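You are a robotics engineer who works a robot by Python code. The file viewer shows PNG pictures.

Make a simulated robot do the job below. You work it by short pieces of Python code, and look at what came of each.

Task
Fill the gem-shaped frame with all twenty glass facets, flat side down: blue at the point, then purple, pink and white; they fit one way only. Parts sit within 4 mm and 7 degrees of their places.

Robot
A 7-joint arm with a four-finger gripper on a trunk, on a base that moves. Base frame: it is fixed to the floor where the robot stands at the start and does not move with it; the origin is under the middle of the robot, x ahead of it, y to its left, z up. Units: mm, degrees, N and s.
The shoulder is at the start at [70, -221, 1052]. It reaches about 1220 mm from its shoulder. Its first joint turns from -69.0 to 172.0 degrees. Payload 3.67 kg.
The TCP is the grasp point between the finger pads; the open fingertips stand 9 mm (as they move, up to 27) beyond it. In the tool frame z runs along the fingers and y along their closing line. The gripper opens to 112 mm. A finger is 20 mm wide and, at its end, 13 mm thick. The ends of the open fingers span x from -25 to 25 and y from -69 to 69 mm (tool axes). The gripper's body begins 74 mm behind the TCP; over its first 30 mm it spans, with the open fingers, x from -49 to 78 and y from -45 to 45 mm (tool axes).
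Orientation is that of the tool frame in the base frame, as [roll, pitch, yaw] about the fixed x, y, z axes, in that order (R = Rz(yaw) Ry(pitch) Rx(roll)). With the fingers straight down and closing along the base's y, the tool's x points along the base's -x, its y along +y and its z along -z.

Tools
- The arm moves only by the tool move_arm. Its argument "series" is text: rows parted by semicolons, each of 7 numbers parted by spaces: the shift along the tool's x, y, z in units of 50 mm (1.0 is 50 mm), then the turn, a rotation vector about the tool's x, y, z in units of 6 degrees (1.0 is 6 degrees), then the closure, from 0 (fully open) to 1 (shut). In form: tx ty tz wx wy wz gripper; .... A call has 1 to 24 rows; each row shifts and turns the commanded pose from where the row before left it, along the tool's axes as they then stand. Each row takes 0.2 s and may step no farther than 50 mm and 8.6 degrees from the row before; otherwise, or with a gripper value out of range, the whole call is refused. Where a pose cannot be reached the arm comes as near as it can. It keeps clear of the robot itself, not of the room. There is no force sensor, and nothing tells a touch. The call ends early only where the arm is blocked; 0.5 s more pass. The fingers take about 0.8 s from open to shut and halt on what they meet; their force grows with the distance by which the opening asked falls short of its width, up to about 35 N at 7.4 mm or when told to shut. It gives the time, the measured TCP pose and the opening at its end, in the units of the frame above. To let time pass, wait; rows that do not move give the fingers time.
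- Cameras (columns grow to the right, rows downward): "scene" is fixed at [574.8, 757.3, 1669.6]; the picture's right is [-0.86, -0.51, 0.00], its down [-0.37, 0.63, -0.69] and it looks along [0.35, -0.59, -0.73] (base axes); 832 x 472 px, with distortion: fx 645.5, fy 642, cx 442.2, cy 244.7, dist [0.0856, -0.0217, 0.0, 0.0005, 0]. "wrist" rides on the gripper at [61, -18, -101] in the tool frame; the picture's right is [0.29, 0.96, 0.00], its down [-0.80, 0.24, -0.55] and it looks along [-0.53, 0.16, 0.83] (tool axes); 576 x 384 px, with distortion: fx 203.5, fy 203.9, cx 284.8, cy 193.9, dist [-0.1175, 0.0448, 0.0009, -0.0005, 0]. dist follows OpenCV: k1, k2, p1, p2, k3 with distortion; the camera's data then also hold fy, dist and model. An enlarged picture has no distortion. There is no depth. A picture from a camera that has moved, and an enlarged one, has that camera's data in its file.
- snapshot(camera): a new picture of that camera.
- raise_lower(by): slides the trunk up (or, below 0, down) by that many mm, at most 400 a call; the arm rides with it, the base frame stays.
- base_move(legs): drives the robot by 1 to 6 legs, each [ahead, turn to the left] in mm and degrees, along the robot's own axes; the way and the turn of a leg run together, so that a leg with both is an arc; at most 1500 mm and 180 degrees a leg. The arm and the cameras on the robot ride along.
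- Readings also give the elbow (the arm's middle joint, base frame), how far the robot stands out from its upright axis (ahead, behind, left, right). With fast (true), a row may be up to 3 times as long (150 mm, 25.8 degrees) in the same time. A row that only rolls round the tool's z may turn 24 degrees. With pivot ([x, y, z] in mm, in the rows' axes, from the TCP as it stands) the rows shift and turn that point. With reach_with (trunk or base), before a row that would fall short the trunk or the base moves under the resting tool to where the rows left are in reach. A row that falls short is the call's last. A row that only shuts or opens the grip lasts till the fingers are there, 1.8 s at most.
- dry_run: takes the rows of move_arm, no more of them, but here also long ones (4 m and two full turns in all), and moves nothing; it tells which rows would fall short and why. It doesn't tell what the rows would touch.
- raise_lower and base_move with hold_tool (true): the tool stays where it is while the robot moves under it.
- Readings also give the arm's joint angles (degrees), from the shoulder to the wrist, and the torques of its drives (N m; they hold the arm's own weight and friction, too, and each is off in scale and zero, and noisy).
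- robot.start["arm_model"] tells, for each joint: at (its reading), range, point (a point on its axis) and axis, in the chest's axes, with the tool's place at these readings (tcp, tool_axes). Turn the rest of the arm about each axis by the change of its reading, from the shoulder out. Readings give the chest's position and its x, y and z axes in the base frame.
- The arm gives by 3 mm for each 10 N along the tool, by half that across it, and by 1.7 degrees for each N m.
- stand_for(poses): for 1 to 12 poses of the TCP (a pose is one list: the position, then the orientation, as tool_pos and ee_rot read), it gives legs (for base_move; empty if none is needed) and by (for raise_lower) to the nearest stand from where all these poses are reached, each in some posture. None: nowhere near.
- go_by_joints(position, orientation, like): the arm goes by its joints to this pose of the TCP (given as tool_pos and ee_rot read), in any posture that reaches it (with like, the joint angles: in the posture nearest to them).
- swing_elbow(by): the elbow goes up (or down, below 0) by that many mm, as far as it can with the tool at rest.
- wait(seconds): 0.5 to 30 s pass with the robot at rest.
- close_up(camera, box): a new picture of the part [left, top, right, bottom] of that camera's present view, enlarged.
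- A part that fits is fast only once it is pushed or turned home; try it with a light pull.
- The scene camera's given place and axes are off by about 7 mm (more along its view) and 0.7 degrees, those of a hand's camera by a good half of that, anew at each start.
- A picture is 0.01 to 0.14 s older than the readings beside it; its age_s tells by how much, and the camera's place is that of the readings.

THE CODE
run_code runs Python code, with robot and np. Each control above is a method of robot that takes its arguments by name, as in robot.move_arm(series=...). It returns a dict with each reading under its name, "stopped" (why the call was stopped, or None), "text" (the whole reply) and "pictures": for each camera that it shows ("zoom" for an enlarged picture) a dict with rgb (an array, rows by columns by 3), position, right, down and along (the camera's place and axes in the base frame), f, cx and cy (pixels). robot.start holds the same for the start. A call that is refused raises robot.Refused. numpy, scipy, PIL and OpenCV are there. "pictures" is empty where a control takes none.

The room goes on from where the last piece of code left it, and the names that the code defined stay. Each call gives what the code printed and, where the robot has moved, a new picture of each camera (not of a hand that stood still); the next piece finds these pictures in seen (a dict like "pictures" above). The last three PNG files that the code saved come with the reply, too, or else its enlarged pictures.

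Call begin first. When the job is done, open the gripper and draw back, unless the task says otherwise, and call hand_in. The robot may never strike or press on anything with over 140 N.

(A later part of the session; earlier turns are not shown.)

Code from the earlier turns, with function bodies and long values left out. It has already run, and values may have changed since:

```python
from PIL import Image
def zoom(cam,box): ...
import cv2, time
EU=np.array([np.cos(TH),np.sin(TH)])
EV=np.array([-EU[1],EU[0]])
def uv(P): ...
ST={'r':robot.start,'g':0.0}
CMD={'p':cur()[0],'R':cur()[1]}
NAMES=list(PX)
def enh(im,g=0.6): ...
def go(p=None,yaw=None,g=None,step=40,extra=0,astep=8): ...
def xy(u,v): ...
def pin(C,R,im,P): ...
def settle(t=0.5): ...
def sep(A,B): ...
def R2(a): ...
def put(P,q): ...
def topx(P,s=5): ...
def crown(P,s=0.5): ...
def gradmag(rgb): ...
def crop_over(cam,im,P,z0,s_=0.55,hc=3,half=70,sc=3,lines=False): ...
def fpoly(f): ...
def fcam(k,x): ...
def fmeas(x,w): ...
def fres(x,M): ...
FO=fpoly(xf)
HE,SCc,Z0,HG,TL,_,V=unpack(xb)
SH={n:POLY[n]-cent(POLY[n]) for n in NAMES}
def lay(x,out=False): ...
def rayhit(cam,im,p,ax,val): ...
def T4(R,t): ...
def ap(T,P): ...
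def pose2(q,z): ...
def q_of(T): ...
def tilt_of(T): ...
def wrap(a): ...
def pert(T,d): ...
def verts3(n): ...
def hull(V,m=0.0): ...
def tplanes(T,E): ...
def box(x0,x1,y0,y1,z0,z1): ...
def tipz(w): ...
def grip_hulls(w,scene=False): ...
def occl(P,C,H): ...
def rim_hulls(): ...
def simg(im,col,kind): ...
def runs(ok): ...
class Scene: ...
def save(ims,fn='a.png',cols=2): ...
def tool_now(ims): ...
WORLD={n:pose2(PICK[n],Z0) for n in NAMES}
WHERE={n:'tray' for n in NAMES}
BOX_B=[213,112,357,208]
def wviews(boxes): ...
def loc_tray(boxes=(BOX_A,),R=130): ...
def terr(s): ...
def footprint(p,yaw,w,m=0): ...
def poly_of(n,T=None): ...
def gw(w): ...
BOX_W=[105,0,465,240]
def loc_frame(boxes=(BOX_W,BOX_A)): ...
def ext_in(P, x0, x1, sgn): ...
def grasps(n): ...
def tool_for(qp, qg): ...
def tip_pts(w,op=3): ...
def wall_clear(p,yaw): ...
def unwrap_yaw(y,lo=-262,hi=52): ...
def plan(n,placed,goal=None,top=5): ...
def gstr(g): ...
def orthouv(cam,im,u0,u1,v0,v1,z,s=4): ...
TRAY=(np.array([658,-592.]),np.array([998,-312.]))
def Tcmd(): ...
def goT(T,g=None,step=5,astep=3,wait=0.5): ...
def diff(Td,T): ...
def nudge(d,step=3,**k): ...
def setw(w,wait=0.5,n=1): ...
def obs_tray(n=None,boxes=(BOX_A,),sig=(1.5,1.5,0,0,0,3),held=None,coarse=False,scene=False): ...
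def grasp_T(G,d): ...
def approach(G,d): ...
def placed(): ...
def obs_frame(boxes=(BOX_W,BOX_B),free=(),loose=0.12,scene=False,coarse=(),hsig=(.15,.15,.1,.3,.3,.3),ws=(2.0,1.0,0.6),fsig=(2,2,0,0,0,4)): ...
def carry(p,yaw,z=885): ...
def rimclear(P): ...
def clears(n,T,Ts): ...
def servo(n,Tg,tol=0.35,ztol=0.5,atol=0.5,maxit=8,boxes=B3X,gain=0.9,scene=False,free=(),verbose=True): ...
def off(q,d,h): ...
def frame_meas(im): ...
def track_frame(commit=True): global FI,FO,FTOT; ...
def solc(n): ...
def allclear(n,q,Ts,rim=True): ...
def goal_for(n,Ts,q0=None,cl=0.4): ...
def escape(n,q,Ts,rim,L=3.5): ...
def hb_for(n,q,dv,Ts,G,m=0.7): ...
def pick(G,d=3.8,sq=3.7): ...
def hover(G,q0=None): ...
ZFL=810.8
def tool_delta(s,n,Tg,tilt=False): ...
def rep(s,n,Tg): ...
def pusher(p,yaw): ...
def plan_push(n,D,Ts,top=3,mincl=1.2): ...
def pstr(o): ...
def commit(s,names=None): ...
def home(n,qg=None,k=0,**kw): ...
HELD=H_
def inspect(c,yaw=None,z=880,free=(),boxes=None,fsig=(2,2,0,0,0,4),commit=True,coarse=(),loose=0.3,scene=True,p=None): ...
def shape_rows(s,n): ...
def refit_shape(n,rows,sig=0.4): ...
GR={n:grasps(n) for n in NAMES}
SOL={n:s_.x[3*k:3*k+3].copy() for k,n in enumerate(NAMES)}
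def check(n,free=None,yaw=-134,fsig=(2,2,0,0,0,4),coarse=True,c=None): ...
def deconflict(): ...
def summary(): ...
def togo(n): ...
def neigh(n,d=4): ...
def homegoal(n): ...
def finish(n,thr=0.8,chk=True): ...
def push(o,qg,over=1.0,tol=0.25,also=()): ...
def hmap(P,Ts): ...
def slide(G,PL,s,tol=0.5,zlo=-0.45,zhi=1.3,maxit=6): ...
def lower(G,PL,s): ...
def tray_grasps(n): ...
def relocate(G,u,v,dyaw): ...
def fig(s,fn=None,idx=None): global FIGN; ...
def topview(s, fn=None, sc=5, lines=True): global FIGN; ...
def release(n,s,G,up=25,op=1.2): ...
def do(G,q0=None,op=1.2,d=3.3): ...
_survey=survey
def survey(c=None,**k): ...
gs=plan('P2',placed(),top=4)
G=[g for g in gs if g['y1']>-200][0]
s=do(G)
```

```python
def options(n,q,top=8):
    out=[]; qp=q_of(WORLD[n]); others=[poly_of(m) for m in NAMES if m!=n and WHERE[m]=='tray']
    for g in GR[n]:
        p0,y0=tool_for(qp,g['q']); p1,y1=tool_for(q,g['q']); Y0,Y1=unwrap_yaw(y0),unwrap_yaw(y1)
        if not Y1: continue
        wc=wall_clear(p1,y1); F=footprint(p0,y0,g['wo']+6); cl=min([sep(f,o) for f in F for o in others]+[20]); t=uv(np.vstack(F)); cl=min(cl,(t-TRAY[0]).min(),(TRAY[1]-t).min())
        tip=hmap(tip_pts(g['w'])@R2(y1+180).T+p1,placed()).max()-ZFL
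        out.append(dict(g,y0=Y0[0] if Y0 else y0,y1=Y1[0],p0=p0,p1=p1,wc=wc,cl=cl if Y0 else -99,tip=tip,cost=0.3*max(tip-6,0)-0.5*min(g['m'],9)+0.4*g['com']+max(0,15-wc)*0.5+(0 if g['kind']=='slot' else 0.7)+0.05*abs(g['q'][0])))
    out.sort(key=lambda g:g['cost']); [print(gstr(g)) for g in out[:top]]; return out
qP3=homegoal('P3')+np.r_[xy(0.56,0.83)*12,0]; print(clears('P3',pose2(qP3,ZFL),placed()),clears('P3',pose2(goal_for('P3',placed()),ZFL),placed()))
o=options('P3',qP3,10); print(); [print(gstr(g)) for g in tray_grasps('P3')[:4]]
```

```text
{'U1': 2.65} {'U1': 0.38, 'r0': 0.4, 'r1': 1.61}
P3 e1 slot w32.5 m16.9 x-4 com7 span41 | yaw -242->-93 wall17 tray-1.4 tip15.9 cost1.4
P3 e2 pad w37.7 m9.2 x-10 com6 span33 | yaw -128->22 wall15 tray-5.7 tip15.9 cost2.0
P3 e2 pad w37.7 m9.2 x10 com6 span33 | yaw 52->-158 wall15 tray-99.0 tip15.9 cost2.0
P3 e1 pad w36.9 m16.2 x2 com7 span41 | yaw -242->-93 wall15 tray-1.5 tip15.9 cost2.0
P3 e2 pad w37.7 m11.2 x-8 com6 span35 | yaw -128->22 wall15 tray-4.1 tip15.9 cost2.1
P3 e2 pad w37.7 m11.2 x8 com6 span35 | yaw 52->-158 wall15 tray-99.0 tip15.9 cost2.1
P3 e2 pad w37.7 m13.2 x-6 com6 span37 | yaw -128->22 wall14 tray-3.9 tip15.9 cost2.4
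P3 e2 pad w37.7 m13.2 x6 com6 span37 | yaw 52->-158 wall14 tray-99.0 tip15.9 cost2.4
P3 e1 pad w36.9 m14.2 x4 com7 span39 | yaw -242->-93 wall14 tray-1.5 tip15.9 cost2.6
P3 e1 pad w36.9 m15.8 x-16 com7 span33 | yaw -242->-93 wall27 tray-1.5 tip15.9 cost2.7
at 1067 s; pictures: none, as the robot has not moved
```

```python
for n in ['P1','P5','W4','W5','W2','W1','W3']: o=options(n,homegoal(n),4); print()
[print(gstr(g)) for g in tray_grasps('W5')[:4]]
```

```text
P1 e1 pad w52.0 m3.2 x8 com0 span10 | yaw -157->-75 wall23 tray-2.5 tip15.9 cost2.6
P1 e1 pad w52.0 m3.2 x10 com0 span10 | yaw -157->-75 wall21 tray-2.5 tip15.9 cost2.7
P1 e1 pad w52.0 m3.2 x-10 com0 span8 | yaw -157->-75 wall39 tray-2.3 tip15.9 cost2.7
P1 e1 pad w52.0 m3.2 x12 com0 span10 | yaw -157->-75 wall20 tray-2.5 tip15.9 cost2.8

P5 e4 pad w40.1 m7.7 x-14 com0 span19 | yaw 14->-155 wall61 tray-7.7 tip15.9 cost0.7
P5 e4 pad w40.1 m7.7 x14 com0 span17 | yaw 14->-155 wall71 tray-5.3 tip15.9 cost0.7
P5 e4 pad w40.1 m7.4 x12 com0 span15 | yaw 14->-155 wall70 tray-5.3 tip15.9 cost0.7
P5 e4 pad w40.1 m7.7 x-16 com0 span17 | yaw 14->-155 wall60 tray-9.4 tip15.9 cost0.8

W4 e3 slot w27.4 m22.8 x0 com0 span46 | yaw -149->-182 wall24 tray-1.7 tip5.9 cost-4.3
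W4 e3 slot w27.4 m22.8 x-0 com0 span46 | yaw 31->-2 wall41 tray-99.0 tip5.9 cost-4.3
W4 e3 pad w31.2 m17.3 x-8 com0 span40 | yaw -149->-182 wall19 tray-1.7 tip5.9 cost-3.3
W4 e3 pad w31.2 m17.3 x8 com0 span40 | yaw 31->-2 wall36 tray-99.0 tip5.9 cost-3.3

W5 e5 slot w29.4 m12.6 x-2 com0 span33 | yaw -100->5 wall142 tray0.6 tip15.9 cost-1.4
W5 e5 slot w29.4 m12.6 x2 com0 span33 | yaw -280->-175 wall133 tray0.6 tip15.9 cost-1.4
W5 e5 pad w31.1 m12.6 x-8 com0 span33 | yaw -100->5 wall145 tray-0.8 tip15.9 cost-0.4
W5 e5 pad w31.1 m12.6 x8 com0 span33 | yaw -280->-175 wall136 tray-0.8 tip15.9 cost-0.4

W2 e1 slot w24.8 m14.4 x1 com4 span33 | yaw -240->-251 wall52 tray5.0 tip15.9 cost0.0
W2 e1 slot w24.8 m14.4 x-1 com4 span33 | yaw -60->-71 wall100 tray5.0 tip15.9 cost0.0
W2 e0 slot w24.7 m14.2 x-1 com4 span33 | yaw 5->-6 wall98 tray-1.7 tip15.9 cost0.1
W2 e0 slot w24.7 m14.2 x1 com4 span33 | yaw -175->-186 wall76 tray-1.7 tip15.9 cost0.1

W1 e0 pad w38.7 m8.8 x14 com1 span19 | yaw -46->-284 wall50 tray5.3 tip5.9 cost-2.7
W1 e0 pad w38.7 m8.8 x-14 com1 span19 | yaw -226->-104 wall76 tray5.3 tip5.9 cost-2.7
W1 e0 pad w38.7 m8.2 x16 com1 span19 | yaw -46->-284 wall51 tray3.3 tip5.9 cost-2.3
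W1 e0 pad w38.7 m8.2 x-16 com1 span19 | yaw -226->-104 wall77 tray3.3 tip5.9 cost-2.3

W3 e0 slot w23.2 m14.1 x1 com2 span34 | yaw -51->-186 wall93 tray20.0 tip15.9 cost-0.7
W3 e0 slot w23.2 m14.1 x-1 com2 span34 | yaw -231->-6 wall115 tray20.0 tip15.9 cost-0.7
W3 e0 pad w27.5 m14.1 x-6 com2 span34 | yaw -51->-186 wall89 tray20.0 tip15.9 cost0.2
W3 e0 pad w27.5 m14.1 x6 com2 span34 | yaw -231->-6 wall111 tray20.0 tip15.9 cost0.2
at 1067 s; pictures: none, as the robot has not moved
```

```python
print(sep(poly_of('P3'),poly_of('W5')))
for n in ('W5','P3','P1','P5','W4'):
    qp=q_of(WORLD[n]); L=[]
    for g in GR[n]:
        p0,y0=tool_for(qp,g['q'])
        if not unwrap_yaw(y0): continue
        F=footprint(p0,y0,g['wo']+4); q=uv(np.vstack(F)); c=min((round(sep(f,poly_of(m)),1),m) for f in F for m in NAMES if m!=n and WHERE[m]=='tray'); r_=min((q-TRAY[0]).min(),(TRAY[1]-q).min())
        L.append((min(c[0],r_),'%s e%d %s x%.0f m%.1f com%.1f y0 %.0f piece %s rim %.1f'%(n,g['j'],g['kind'],g['q'][0],g['m'],g['com'],unwrap_yaw(y0)[0],c,r_)))
    for a in sorted(L,reverse=True)[:4]: print(a[1])
```

```text
14.749259455092783
W5 e5 slot x2 m12.6 com0.0 y0 -280 piece (np.float64(1.0), 'P3') rim 3.2
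W5 e5 slot x-2 m12.6 com0.0 y0 -100 piece (np.float64(1.0), 'P3') rim 3.2
W5 e5 pad x8 m12.6 com0.0 y0 -280 piece (np.float64(6.2), 'P3') rim 0.1
W5 e5 pad x-8 m12.6 com0.0 y0 -100 piece (np.float64(6.2), 'P3') rim 0.1
P3 e2 pad x18 m7.2 com5.8 y0 -128 piece (np.float64(22.3), 'W5') rim -0.2
P3 e2 pad x16 m14.8 com5.8 y0 -128 piece (np.float64(20.3), 'W5') rim -0.4
P3 e1 slot x4 m16.9 com6.8 y0 -62 piece (np.float64(-0.5), 'W5') rim 6.9
P3 e1 slot x-4 m16.9 com6.8 y0 -242 piece (np.float64(-0.5), 'W5') rim 6.9
P1 e5 pad x8 m7.8 com9.2 y0 -84 piece (np.float64(11.7), 'W1') rim 15.1
P1 e5 pad x-8 m7.8 com9.2 y0 -264 piece (np.float64(11.7), 'W1') rim 15.1
P1 e5 pad x6 m8.4 com9.2 y0 -84 piece (np.float64(10.4), 'W2') rim 13.9
P1 e5 pad x-6 m8.4 com9.2 y0 -264 piece (np.float64(10.4), 'W2') rim 13.9
P5 e0 pad x2 m6.8 com7.4 y0 -214 piece (np.float64(17.3), 'W4') rim 6.1
P5 e0 pad x-2 m6.8 com7.4 y0 -34 piece (np.float64(17.3), 'W4') rim 6.1
P5 e0 pad x-4 m6.8 com7.4 y0 -34 piece (np.float64(19.2), 'W4') rim 5.7
P5 e0 pad x4 m6.8 com7.4 y0 -214 piece (np.float64(19.2), 'W4') rim 5.7
W4 e0 pad x-12 m3.8 com8.9 y0 -191 piece (np.float64(12.5), 'P5') rim 5.5
W4 e0 pad x12 m3.8 com8.9 y0 -11 piece (np.float64(12.5), 'P5') rim 5.5
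W4 e0 pad x-10 m3.8 com8.9 y0 -191 piece (np.float64(10.5), 'P5') rim 4.4
W4 e0 pad x10 m3.8 com8.9 y0 -11 piece (np.float64(10.5), 'P5') rim 4.4
at 1067 s; pictures: none, as the robot has not moved
```

```python
def mk(n,j,kind,x,y0near=None):
    qp=q_of(WORLD[n]); L=[]
    for g in GR[n]:
        if g['j']!=j or g['kind']!=kind or abs(g['q'][0]-x)>1.1: continue
        p0,y0=tool_for(qp,g['q']); Y=unwrap_yaw(y0)
        if Y: L.append(dict(g,p0=p0,y0=Y[0],y1=0,wc=0,cl=0,tip=0,cost=0))
    return min(L,key=lambda g:abs(g['y0']-(y0near if y0near is not None else -130)))
def relocate(G,u,v,dyaw,d=5.0):
    n=G['n']; q=q_of(WORLD[n]); qn=np.r_[xy(u,v),q[2]+dyaw]; p,y=tool_for(qn,G['q']); y=G['y0']+dyaw; assert -288<y<22
    others=[poly_of(m) for m in NAMES if m!=n and WHERE[m]=='tray']; assert min(sep(f,o) for f in footprint(p,y,G['w']+12)+[put(SH[n],qn)] for o in others)>6
    pick(G,d=d); H=HELD[n]
    go([*CMD['p'][:2],880],step=10); go([*p,880],y,step=20); go([*p,Z0+H[2,3]+7],step=4); settle()
    for i in range(4):
        s=obs_tray(n,(BOX_W,BOX_B),sig=(.15,.15,.1,.3,.3,.3),held=H,scene=True); h=s.Ts[n][2,3]-Z0; print(' h %.1f'%h)
        if h<2: break
        nudge([0,0,-(h-1.2)],step=1)
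    w=ST['r']['width']; setw(w+1.2,wait=0.8); setw(w+9); del HELD[n]; WORLD[n]=pose2(q_of(s.Ts[n]),Z0); WHERE[n]='tray'; nudge([0,0,20],step=5)
    s=obs_tray(n,(BOX_W,BOX_B),coarse=True,scene=True); print('lies',q_of(s.Ts[n])-q_of(WORLD[n]),s.nobs(n)); WORLD[n]=s.Ts[n]; return s
G=mk('W5',5,'pad',-8,-100); print(gstr(G))
s=relocate(G,800,-510,0,d=3.2); fig(s,idx=(0,2))
o=options('P3',qP3,3)
```

```text
W5 e5 pad w31.1 m12.6 x-8 com0 span33 | yaw -100->0 wall0 tray0.0 tip0.0 cost0.0
frame shift [-0.12  0.72  0.56] 4
seen W5 (18, 18, 18) [ 0.11  0.05 -0.04]
 above [-1.06 -0.41 -8.73 -0.09 -0.12  0.02]
gripped w 30.7 plan 31.1 shift [ 0.11  0.34  0.   -0.02  0.04  0.  ] depth 2.8 (26, 26, 28)
lifted [-0.02 -0.18 -0.04  1.53  0.    0.08] (28, 28, 32) 30.7
 h 6.8
 h 3.1
 h 0.3
lies [ 0.07  0.39 -0.03] (40, 40, 42)
P3 e1 slot w32.5 m16.9 x-4 com7 span41 | yaw -242->-93 wall17 tray6.6 tip15.9 cost1.4
P3 e2 pad w37.7 m9.2 x-10 com6 span33 | yaw -128->22 wall15 tray-4.3 tip15.9 cost2.0
P3 e2 pad w37.7 m9.2 x10 com6 span33 | yaw 52->-158 wall15 tray-99.0 tip15.9 cost2.0
at 1100 s; pictures: scene, wrist, f035.png
```

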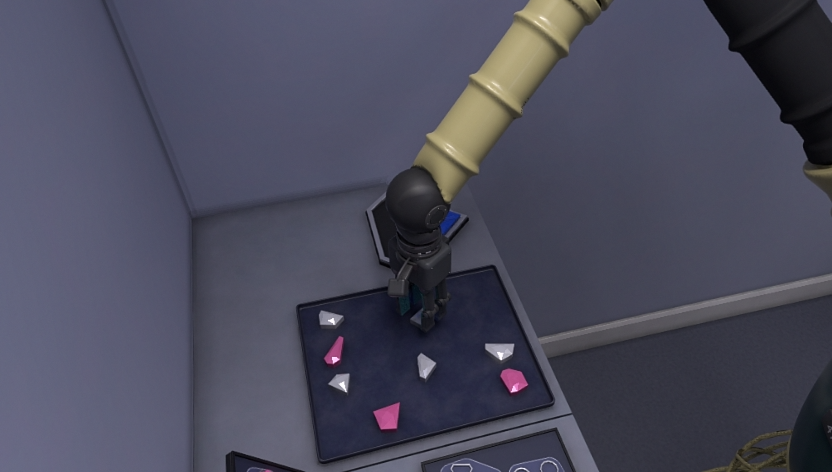

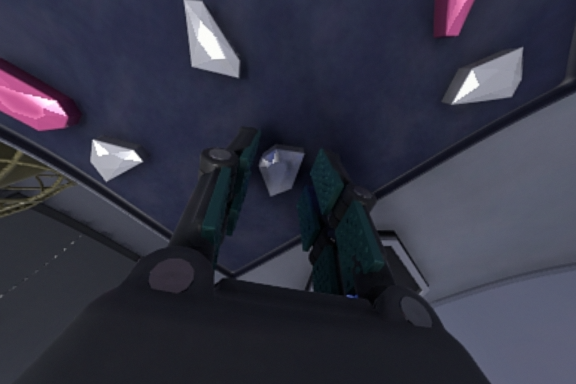

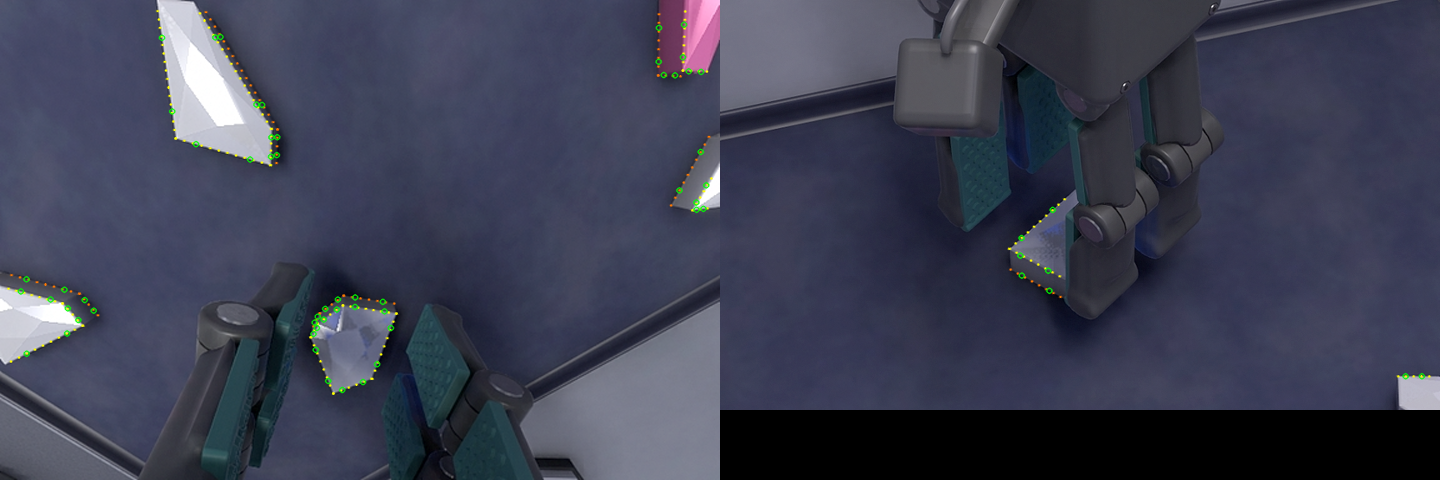

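```python
G=o[0]; s=do(G,q0=qP3,d=3.6)
```

```text
P3 e1 slot w32.5 m16.9 x-4 com7 span41 | yaw -242->-93 wall17 tray6.6 tip15.9 cost1.4
frame shift [-0.09  0.12  0.03] 24
seen P3 (10, 10, 10) [ 0.06  0.16 -0.06]
 above [  0.33   0.63 -10.76   0.08   0.21   0.06]
gripped w 32.7 plan 32.5 shift [-0.51  0.89 -0.01 -0.01 -0.06  0.04] depth 3.8 (20, 20, 20)
lifted [-0.11 -0.12  0.26  1.13 -0.19  0.3 ] (20, 20, 20) 32.7
goal off nominal uv [ 5.18 10.92] 0.03 {'U1': 2.65} hb 9.8 escape uv [ 3.5  -0.04] 2.5
t 1133.0 pos [1129.9, 28.9, 864.2] rot [-179.9, 0.4, 87.7] w 32.7 q [138.2, 35.7, 6.2, 87.1, 141.2, 54.5, -53.6] elb uvz [ 418. -680.] 1343.1 err [2.28 2.22 0.44] [-0.39  0.12  0.82]
  e [-3.1  -2.33 -3.63 -0.03 -0.29 -0.61] h 20.6 {'r1': 0.05, 'r2': 2.74} 32 (24, 24, 24)
  e [-0.35 -0.92 -1.51 -0.34  0.09 -0.12] h 18.5 {'r1': 2.88} 29 (24, 24, 24)
  e [-0.5   0.5   0.73 -0.24  0.09 -0.09] h 16.3 {'r1': 2.66} 30 (24, 24, 24)
  e uv [-0.03  0.66] [-0.14 -0.36  0.1  -0.06] h 10.8 {'r1': 2.68} 27 (24, 24, 24)
  e uv [ 0.25 -1.18] [-1.11 -0.07 -0.05 -0.04] h 10.9 {'U1': 2.02} 25 (24, 24, 24)
  e uv [0.14 0.32] [-0.5  -0.03  0.02 -0.1 ] h 10.3 {'U1': 2.61} 22 (24, 24, 24)
 opened to 34.3 from 32.7
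frame shift [ 0.05 -0.04 -0.01] 34
fit {'B1': '29/32', 'B2': '16/26', 'B3': '24/40', 'U1': '59/62', 'P2': '78/80', 'B4': '84/96', 'U2': '36/52', 'U3': '48/68', 'B5': '40/46', 'U4': '46/60', 'P3': '44/44', 'P4': '38/40', 'U5': '47/54'} cam [ 0.4  -0.85 -0.02]
B3 -0.6 0.0 0.3° | B2 -1.4 -0.1 -0.1° | B1 -1.4 0.2 0.1° | B5 -1.0 0.1 -0.0° | B4 -1.3 0.5 1.2° | U2 -0.9 -0.5 0.2° | U1 -0.9 1.1 2.2° | U3 -1.6 0.5 1.7° | U4 -0.8 -0.5 1.2° | U5 -1.6 -0.4 0.1° | P3 4.7 9.6 -2.4° | P4 -0.6 -1.0 -0.1° | P2 -1.2 -0.5 1.0°
drop shift uv [-0.33 -0.97] -2.5 left uv [-6.25 -8.68]
at 1153 s; pictures: scene, wrist, r035.png, f036.png
```

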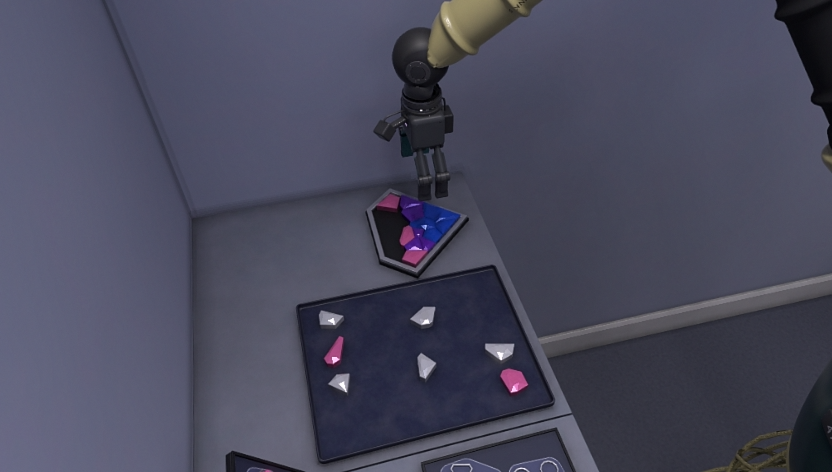

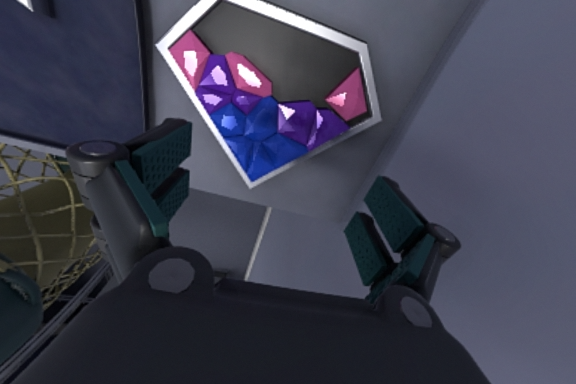

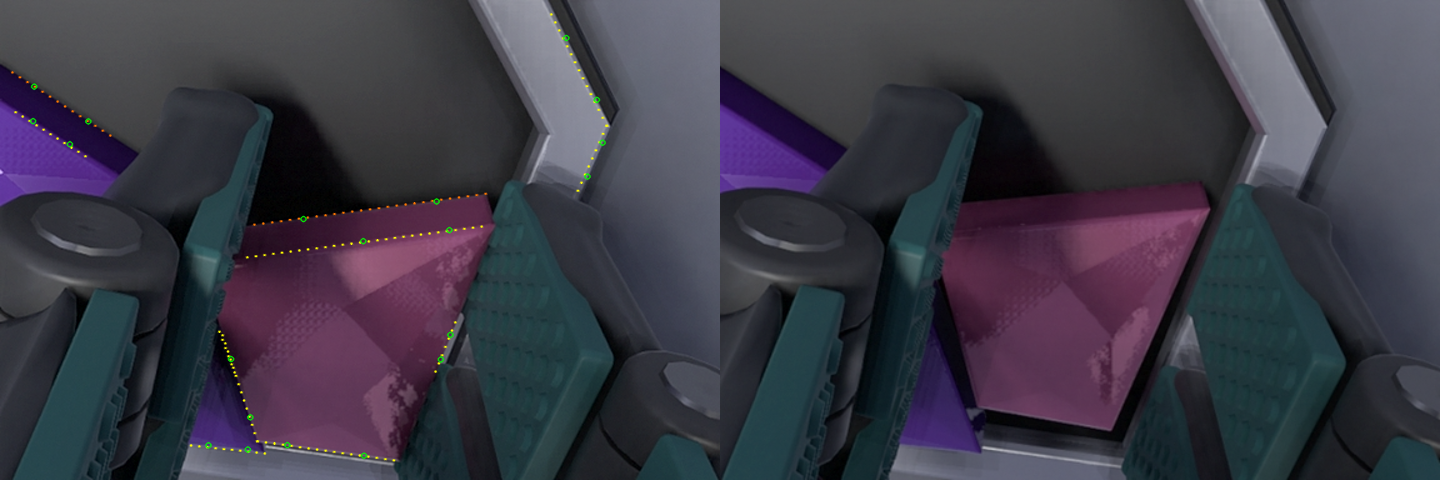

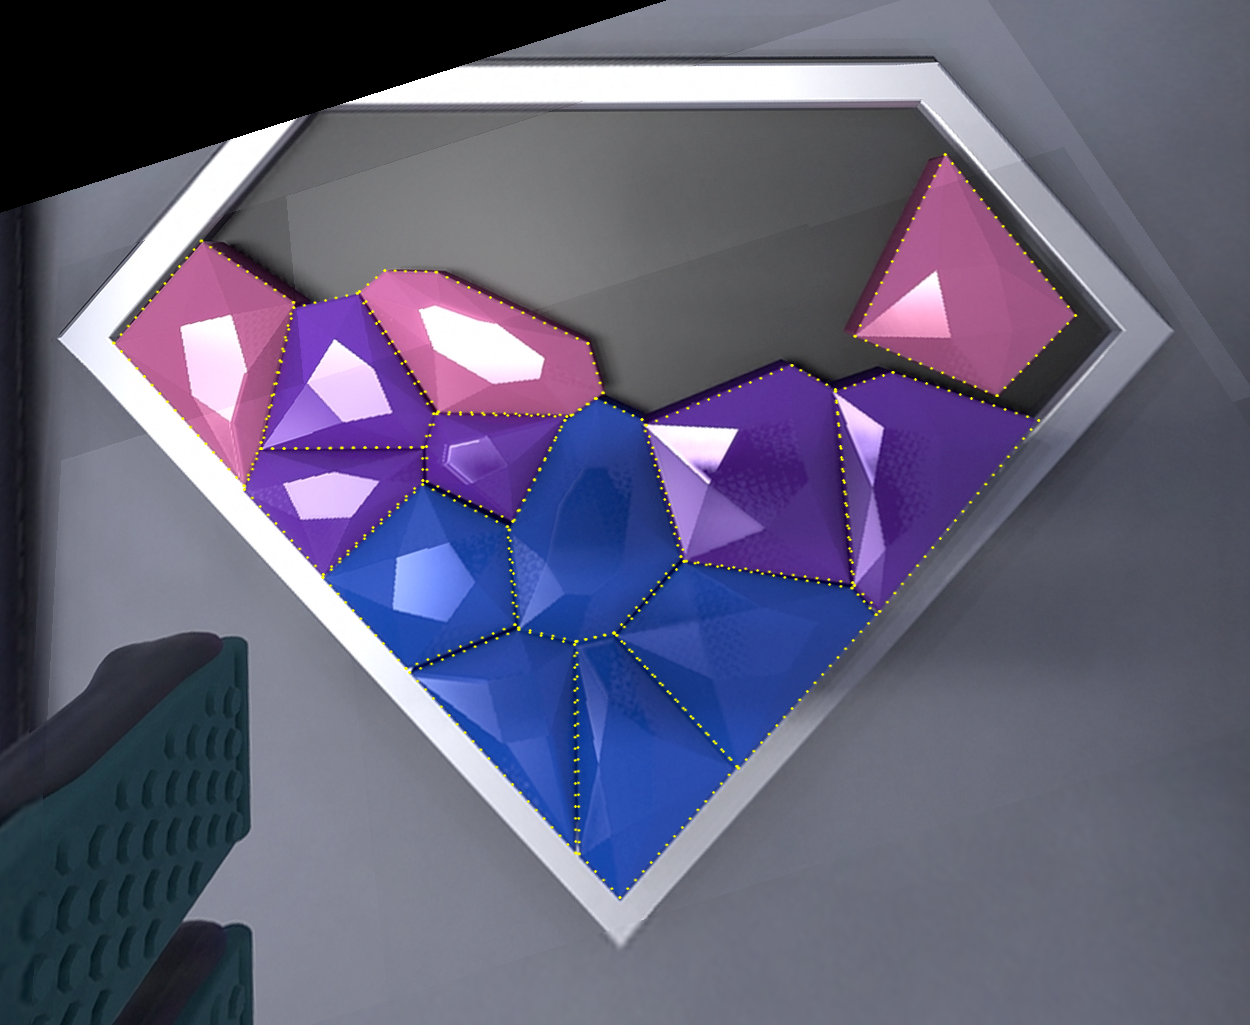

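```python
import inspect
qg=homegoal('P3'); D=qg[:2]-WORLD['P3'][:2,3]; print(uv(D[None]))
try:
    L=plan_push('P3',D,placed()); print(L)
except Exception as e: print('E',e)
```

```text
[[-6.25 -8.68]]
[{'n': 'P3', 'p': array([1112.93,   56.39]), 'yaw': np.float64(-250.8025978436355), 'face': '+x', 'j': 2, 'lever': np.float64(-7.469491702283676), 'cl': np.float64(3.073371314655219), 'd': array([ 0.17, -0.99]), 'nr': array([-0.33,  0.94]), 'L': np.float64(10.692897783736049), 'cost': np.float64(-1.1181279839026965)}, {'n': 'P3', 'p': array([1139.05,   54.37]), 'yaw': np.float64(-160.8025978436355), 'face': '+y', 'j': 2, 'lever': np.float64(-3.530508297716324), 'cl': 6, 'd': array([ 0.17, -0.99]), 'nr': array([-0.33,  0.94]), 'L': np.float64(10.692897783736049), 'cost': np.float64(-0.7981279839026966)}, {'n': 'P3', 'p': array([1137.16,   53.71]), 'yaw': np.float64(-160.8025978436355), 'face': '+y', 'j': 2, 'lever': np.float64(-5.530508297716324), 'cl': 6, 'd': array([ 0.17, -0.99]), 'nr': array([-0.33,  0.94]), 'L': np.float64(10.692897783736049), 'cost': np.float64(-0.7981279839026966)}]
at 1153 s; pictures: none, as the robot has not moved
```

```python
s=home('P3',homegoal('P3'),over=0.8); s=survey(z=930,coarse=('P3','U1')); topview(s)
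```

```text
to go uv [-6.25 -8.68] 2.4
  P3 edge 2 face +x yaw -251 lever -7.5 clear 3.1 L 10.7 ang 9 cost -1.1
  P3 edge 2 face +y yaw -161 lever -3.5 clear 6.0 L 10.7 ang 9 cost -0.8
  P3 edge 2 face +y yaw -161 lever -5.5 clear 6.0 L 10.7 ang 9 cost -0.8
  push rem 11.9(h7.1) 9.5(h7.0) 7.4(h7.1) 5.4(h6.5) 3.8(h6.3) 0.6(h9.2) 0.7(h6.9) 0.7(h7.0) -0.2(h7.3)
frame shift [ 0.05 -0.04 -0.01] 34
fit {'B1': '37/40', 'B2': '20/32', 'B3': '24/40', 'U1': '59/62', 'P2': '78/80', 'B4': '86/98', 'U2': '36/52', 'U3': '52/72', 'B5': '44/50', 'U4': '44/60', 'P3': '42/42', 'P4': '40/42', 'U5': '47/54'} cam [ 0.08 -0.69  0.23]
B3 -0.7 0.1 0.3° | B2 -1.3 -0.1 0.1° | B1 -1.4 0.3 0.1° | B5 -1.1 0.0 0.1° | B4 -1.4 0.5 1.3° | U2 -0.9 -0.4 0.2° | U1 -1.0 1.1 2.0° | U3 -1.6 0.6 1.3° | U4 -0.8 -0.5 1.2° | U5 -1.6 -0.4 0.1° | P3 -0.2 -0.1 -2.0° | P4 -0.7 -1.0 -0.1° | P2 -1.2 -0.4 1.0°
at 1193 s; pictures: scene, wrist, f037.png
```

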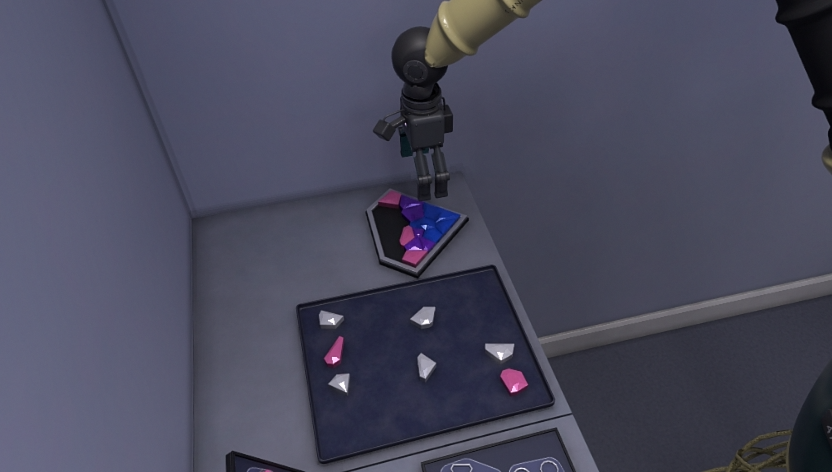

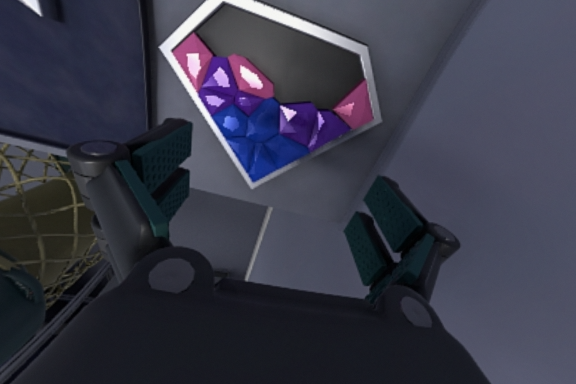

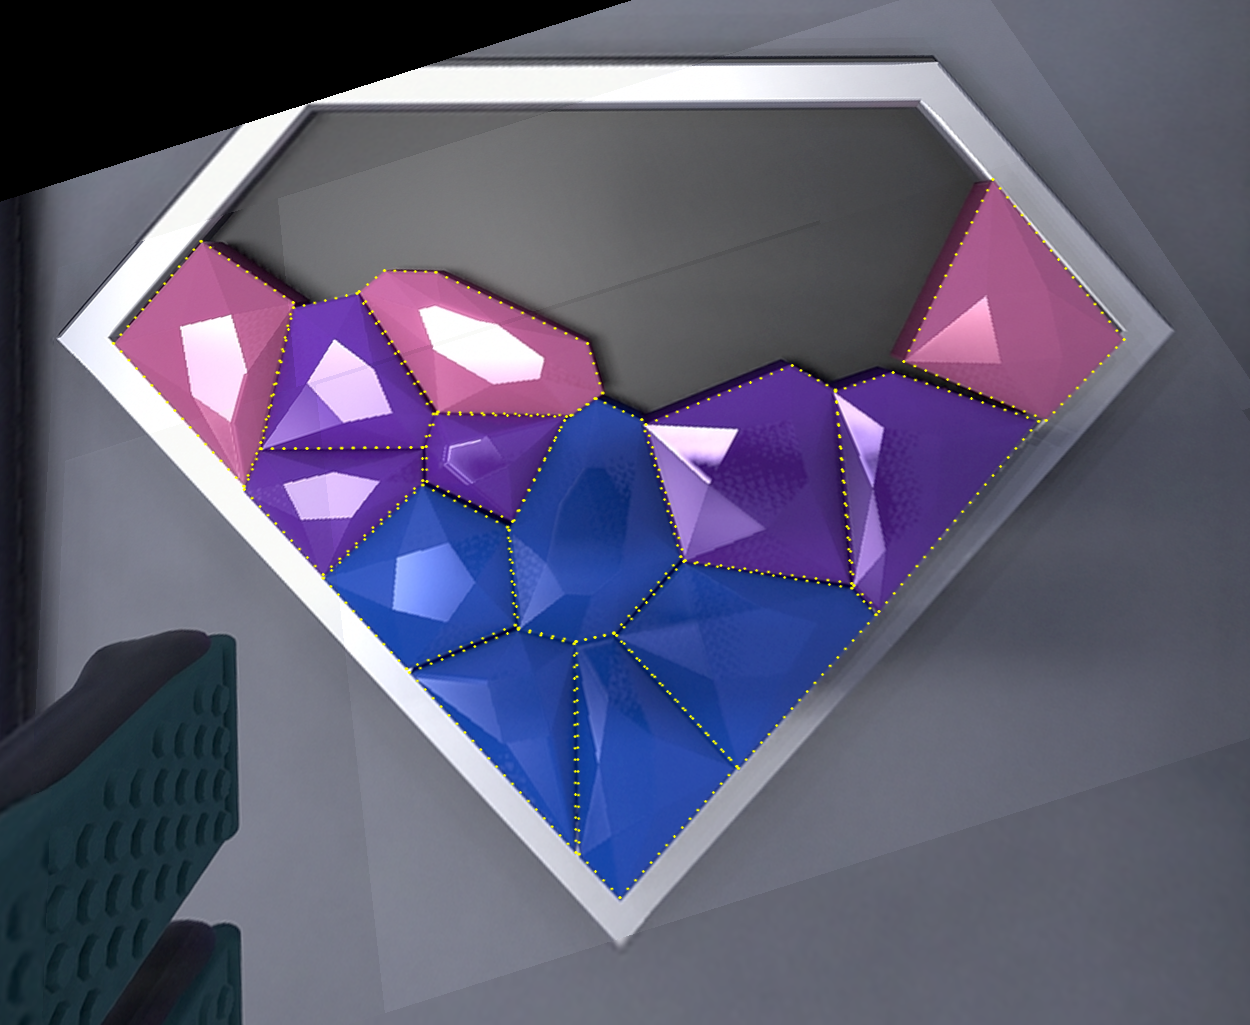

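```python
def lay_img(extra=(),fn='lay.png',sc=5):
    c=uv(FO).mean(0); W,Hh=1300,1000; im=np.full((Hh,W,3),255,np.uint8)
    def px(P):
        q=uv(np.asarray(P)[:,:2]); return np.c_[W/2-(q[:,1]-c[1])*sc, Hh/2-(q[:,0]-c[0]+12)*sc].round().astype(np.int32)
    cv2.polylines(im,[px(FO)],True,(0,0,0),2)
    for n in NAMES:
        P=poly_of(n) if WHERE[n]=='frame' else put(SH[n],SOL[n])
        col=(200,200,200) if WHERE[n]=='frame' else ((255,170,210) if n[0]=='P' else (240,240,255))
        cv2.fillPoly(im,[px(P)],col); cv2.polylines(im,[px(P)],True,(60,60,60),1); cc=px(P.mean(0)[None])[0]; cv2.putText(im,n,(int(cc[0])-14,int(cc[1])+6),0,0.7,(0,0,0),2)
        if WHERE[n]!='frame':
            for j in range(len(P)):
                m=(P[j]+P[(j+1)%len(P)])/2; m=m+(P.mean(0)-m)/np.linalg.norm(P.mean(0)-m)*2.5; cc=px(m[None])[0]; cv2.putText(im,str(j),(int(cc[0])-5,int(cc[1])+5),0,0.45,(200,0,0),1)
    for P in extra: cv2.polylines(im,[px(P)],True,(0,150,0),2)
    from PIL import Image; Image.fromarray(im).save(fn)
lay_img()
for n in ['P1','P5']:
    print(n); L=plan(n,placed()); 
```

```text
P1
P5
at 1193 s; pictures: lay.png
```

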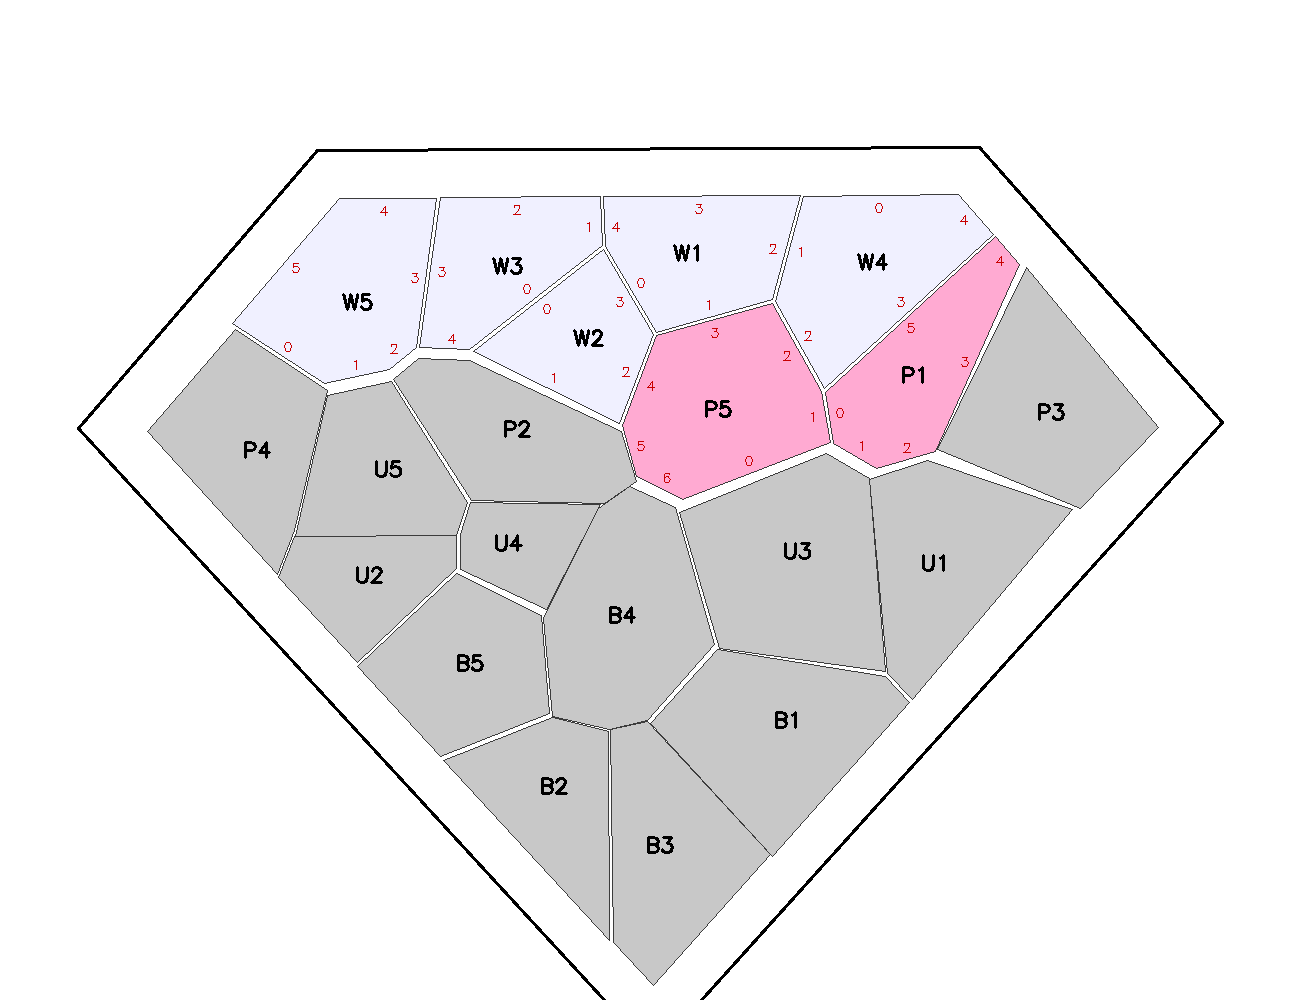

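```python
for n in ['P1','P5']:
    print(n); L=plan(n,placed()); [print(gstr(g)) for g in L]; print(' --'); O=options(n,homegoal(n),top=10)
print(O[0])
```

```text
P1
P1 e5 pad w23.6 m8.4 x0 com9 span43 | yaw -84->-2 wall27 tray4.7 tip15.9 cost4.5
P1 e5 pad w23.6 m8.4 x2 com9 span45 | yaw -84->-2 wall25 tray6.4 tip15.9 cost4.8
P1 e5 pad w23.6 m8.4 x4 com9 span46 | yaw -84->-2 wall24 tray8.1 tip15.9 cost5.0
P1 e5 pad w23.6 m8.4 x6 com9 span46 | yaw -84->-2 wall22 tray9.9 tip15.9 cost5.2
P1 e5 pad w23.6 m8.4 x-0 com9 span43 | yaw -264->-182 wall10 tray4.7 tip15.9 cost5.3
 --
P1 e1 pad w52.0 m3.2 x8 com0 span10 | yaw -157->-75 wall23 tray-2.5 tip15.9 cost2.6
P1 e1 pad w52.0 m3.2 x10 com0 span10 | yaw -157->-75 wall21 tray-2.5 tip15.9 cost2.7
P1 e1 pad w52.0 m3.2 x-10 com0 span8 | yaw -157->-75 wall39 tray-2.3 tip15.9 cost2.7
P1 e1 pad w52.0 m3.2 x12 com0 span10 | yaw -157->-75 wall20 tray-2.5 tip15.9 cost2.8
P1 e1 pad w52.0 m3.2 x-12 com0 span10 | yaw -157->-75 wall40 tray-4.2 tip15.9 cost2.8
P1 e1 pad w52.0 m3.2 x14 com0 span10 | yaw -157->-75 wall18 tray-2.5 tip15.9 cost2.9
P1 e1 pad w52.0 m3.2 x-14 com0 span10 | yaw -157->-75 wall42 tray-6.0 tip15.9 cost2.9
P1 e5 slot w21.3 m8.4 x-9 com9 span34 | yaw -84->-2 wall35 tray-3.1 tip15.9 cost2.9
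P1 e5 slot w21.3 m8.4 x9 com9 span34 | yaw -264->-182 wall17 tray-3.1 tip15.9 cost2.9
P1 e1 pad w52.0 m3.2 x16 com0 span10 | yaw -157->-75 wall16 tray-2.5 tip15.9 cost3.0
P5
P5 e0 pad w32.4 m6.8 x-2 com7 span32 | yaw -34->-204 wall34 tray5.1 tip15.9 cost5.0
P5 e0 pad w32.4 m6.8 x2 com7 span32 | yaw -214->-24 wall69 tray5.1 tip15.9 cost5.0
P5 e0 pad w32.4 m6.8 x-4 com7 span32 | yaw -34->-204 wall32 tray4.7 tip15.9 cost5.2
P5 e0 pad w32.4 m6.8 x4 com7 span32 | yaw -214->-24 wall67 tray4.7 tip15.9 cost5.2
P5 e0 pad w32.4 m6.8 x-6 com7 span32 | yaw -34->-204 wall30 tray4.4 tip15.9 cost5.5
 --
P5 e4 pad w40.1 m7.7 x-14 com0 span19 | yaw 14->-155 wall61 tray-7.7 tip15.9 cost0.7
P5 e4 pad w40.1 m7.7 x14 com0 span17 | yaw 14->-155 wall71 tray-5.3 tip15.9 cost0.7
P5 e4 pad w40.1 m7.4 x12 com0 span15 | yaw 14->-155 wall70 tray-5.3 tip15.9 cost0.7
P5 e4 pad w40.1 m7.7 x-16 com0 span17 | yaw 14->-155 wall60 tray-9.4 tip15.9 cost0.8
P5 e4 pad w40.1 m7.7 x16 com0 span19 | yaw 14->-155 wall72 tray-5.3 tip15.9 cost0.8
P5 e4 pad w40.1 m7.4 x-18 com0 span15 | yaw 14->-155 wall60 tray-11.1 tip15.9 cost1.0
P5 e4 pad w40.1 m6.6 x-12 com0 span18 | yaw 14->-155 wall62 tray-6.0 tip15.9 cost1.1
P5 e4 pad w40.1 m6.6 x18 com0 span18 | yaw 14->-155 wall73 tray-5.3 tip15.9 cost1.4
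P5 e4 pad w40.1 m5.4 x10 com0 span13 | yaw 14->-155 wall70 tray-5.3 tip15.9 cost1.6
P5 e4 pad w40.1 m4.6 x-10 com0 span16 | yaw 14->-155 wall63 tray-4.3 tip15.9 cost2.0
{'n': 'P5', 'j': 4, 'kind': 'pad', 'w': np.float64(40.09300460452879), 'm': np.float64(7.651544203205775), 'q': array([-14.  ,   2.98, 165.58]), 'wo': np.float64(40.09300460452879), 'com': np.float64(0.3690545566679049), 'span': np.float64(19.02059875987368), 'y0': np.float64(14.422285540874384), 'y1': np.float64(-155.29132999804585), 'p0': array([733.99, 247.59]), 'p1': array([1097.3 ,   55.72]), 'wc': np.float64(61.13417277403619), 'cl': np.float64(-7.6907343865400435), 'tip': np.float64(15.899999999999977), 'cost': np.float64(0.6918497210642675)}
at 1193 s; pictures: none, as the robot has not moved
```

```python
L=plan('P1',placed()); G=L[2]; s=do(G)
```

```text
P1 e5 pad w23.6 m8.4 x4 com9 span46 | yaw -84->-2 wall24 tray8.1 tip15.9 cost5.0
frame shift [ 0.06 -0.01  0.02] 20
seen P1 (18, 18, 18) [ 0.01 -0.2   0.03]
 above [ 0.92  0.25 -9.76  0.38 -0.27 -0.03]
gripped w 23.6 plan 23.6 shift [-0.96  0.41 -0.   -0.16 -0.05 -0.06] depth 4.0 (36, 36, 36)
lifted [-0.03  0.06  0.16 -0.35 -0.25  0.02] (36, 36, 36) 23.6
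goal off nominal uv [-1.22  0.73] -0.29 {'U1': 0.34, 'U3': 0.89, 'P3': 0.44, 'r1': 2.0} hb 10.0 escape uv [3.39 0.87] 2.5
t 1223.1 pos [1124.3, 31.4, 864.8] rot [-179.8, 0.1, 178.4] w 23.6 q [138.2, 38.1, 9.1, 88.0, 136.9, 55.8, -141.5] elb uvz [ 407. -690.] 1335.8 err [ 1.56  0.28 -0.43] [-0.3   0.01  0.67]
  e [-3.34  0.12 -4.15  0.15  0.53 -0.79] h 21.2 {'P3': 1.22, 'r1': -2.8} 28 (50, 50, 50)
  e [-0.03 -1.52 -0.73  0.06  0.29 -0.16] h 17.7 {'r1': 0.48} 24 (50, 50, 50)
  e [ 0.79  0.42  1.11  0.41 -0.03  0.21] h 15.9 {'U1': 2.9, 'U3': 2.52, 'P3': 2.58, 'r1': 1.15} 30 (50, 50, 50)
  e uv [0.99 0.44] [-0.49  0.07 -0.33 -0.2 ] h 11.3 {'U1': 2.59, 'U3': 2.78, 'P3': 1.88, 'r1': 0.77} 24 (50, 50, 50)
  e uv [-1.35  0.1 ] [-0.73  0.01 -0.39 -0.3 ] h 10.8 {'U1': 1.33, 'U3': 2.11, 'P3': 0.84, 'r1': 1.09} 28 (50, 50, 50)
  e uv [ 0.01 -0.12] [-1.53  0.29 -0.14 -0.08] h 11.6 {'U1': 0.4, 'U3': 0.7, 'P3': 0.54, 'r1': 2.12} 24 (50, 50, 50)
  e uv [ 0.45 -0.63] [-0.92  0.13 -0.16 -0.02] h 11.0 {'U1': 0.27, 'U3': 0.2, 'P3': 0.83, 'r1': 2.77} 24 (50, 50, 50)
  e uv [-0.51  0.02] [-0.2   0.3  -0.22 -0.01] h 10.2 {'U1': 0.88, 'U3': 1.33, 'P3': 0.64, 'r1': 1.65} 24 (50, 50, 50)
  e uv [ 0.06 -0.59] [ 0.25  0.24 -0.15  0.02] h 9.8 {'U1': 0.57, 'U3': 0.54, 'P3': 0.97, 'r1': 2.48} 26 (50, 50, 50)
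  e uv [0.   0.04] [ 0.18  0.16 -0.17  0.03] h 9.9 {'U1': 0.48, 'U3': 0.92, 'P3': 0.41, 'r1': 1.97} 24 (50, 50, 50)
 opened to 25.6 from 23.6
frame shift [ 0.05 -0.05 -0.02] 36
fit {'B1': '30/32', 'B2': '24/32', 'B3': '24/40', 'U1': '48/60', 'P1': '82/88', 'P2': '80/80', 'B4': '83/94', 'U2': '36/52', 'U3': '39/68', 'B5': '50/56', 'U4': '46/60', 'P3': '30/34', 'P4': '40/42', 'U5': '47/54'} cam [ 0.12 -0.54  0.52]
B3 -0.6 0.1 0.3° | B2 -1.3 -0.0 -0.0° | B1 -1.4 0.3 0.1° | B5 -1.1 0.1 0.2° | B4 -1.3 0.6 1.2° | U2 -0.9 -0.4 0.2° | U1 -1.4 1.1 1.1° | U3 -1.7 0.8 1.4° | U4 -0.8 -0.5 1.2° | U5 -1.6 -0.3 0.1° | P3 -0.2 -0.2 -1.5° | P4 -0.7 -1.0 -0.2° | P1 0.3 -0.5 -0.8° | P2 -1.2 -0.4 1.0°
drop shift uv [ 1.52 -1.19] -0.5 left uv [-2.02  1.09]
at 1249 s; pictures: scene, wrist, r037.png, f038.png
```

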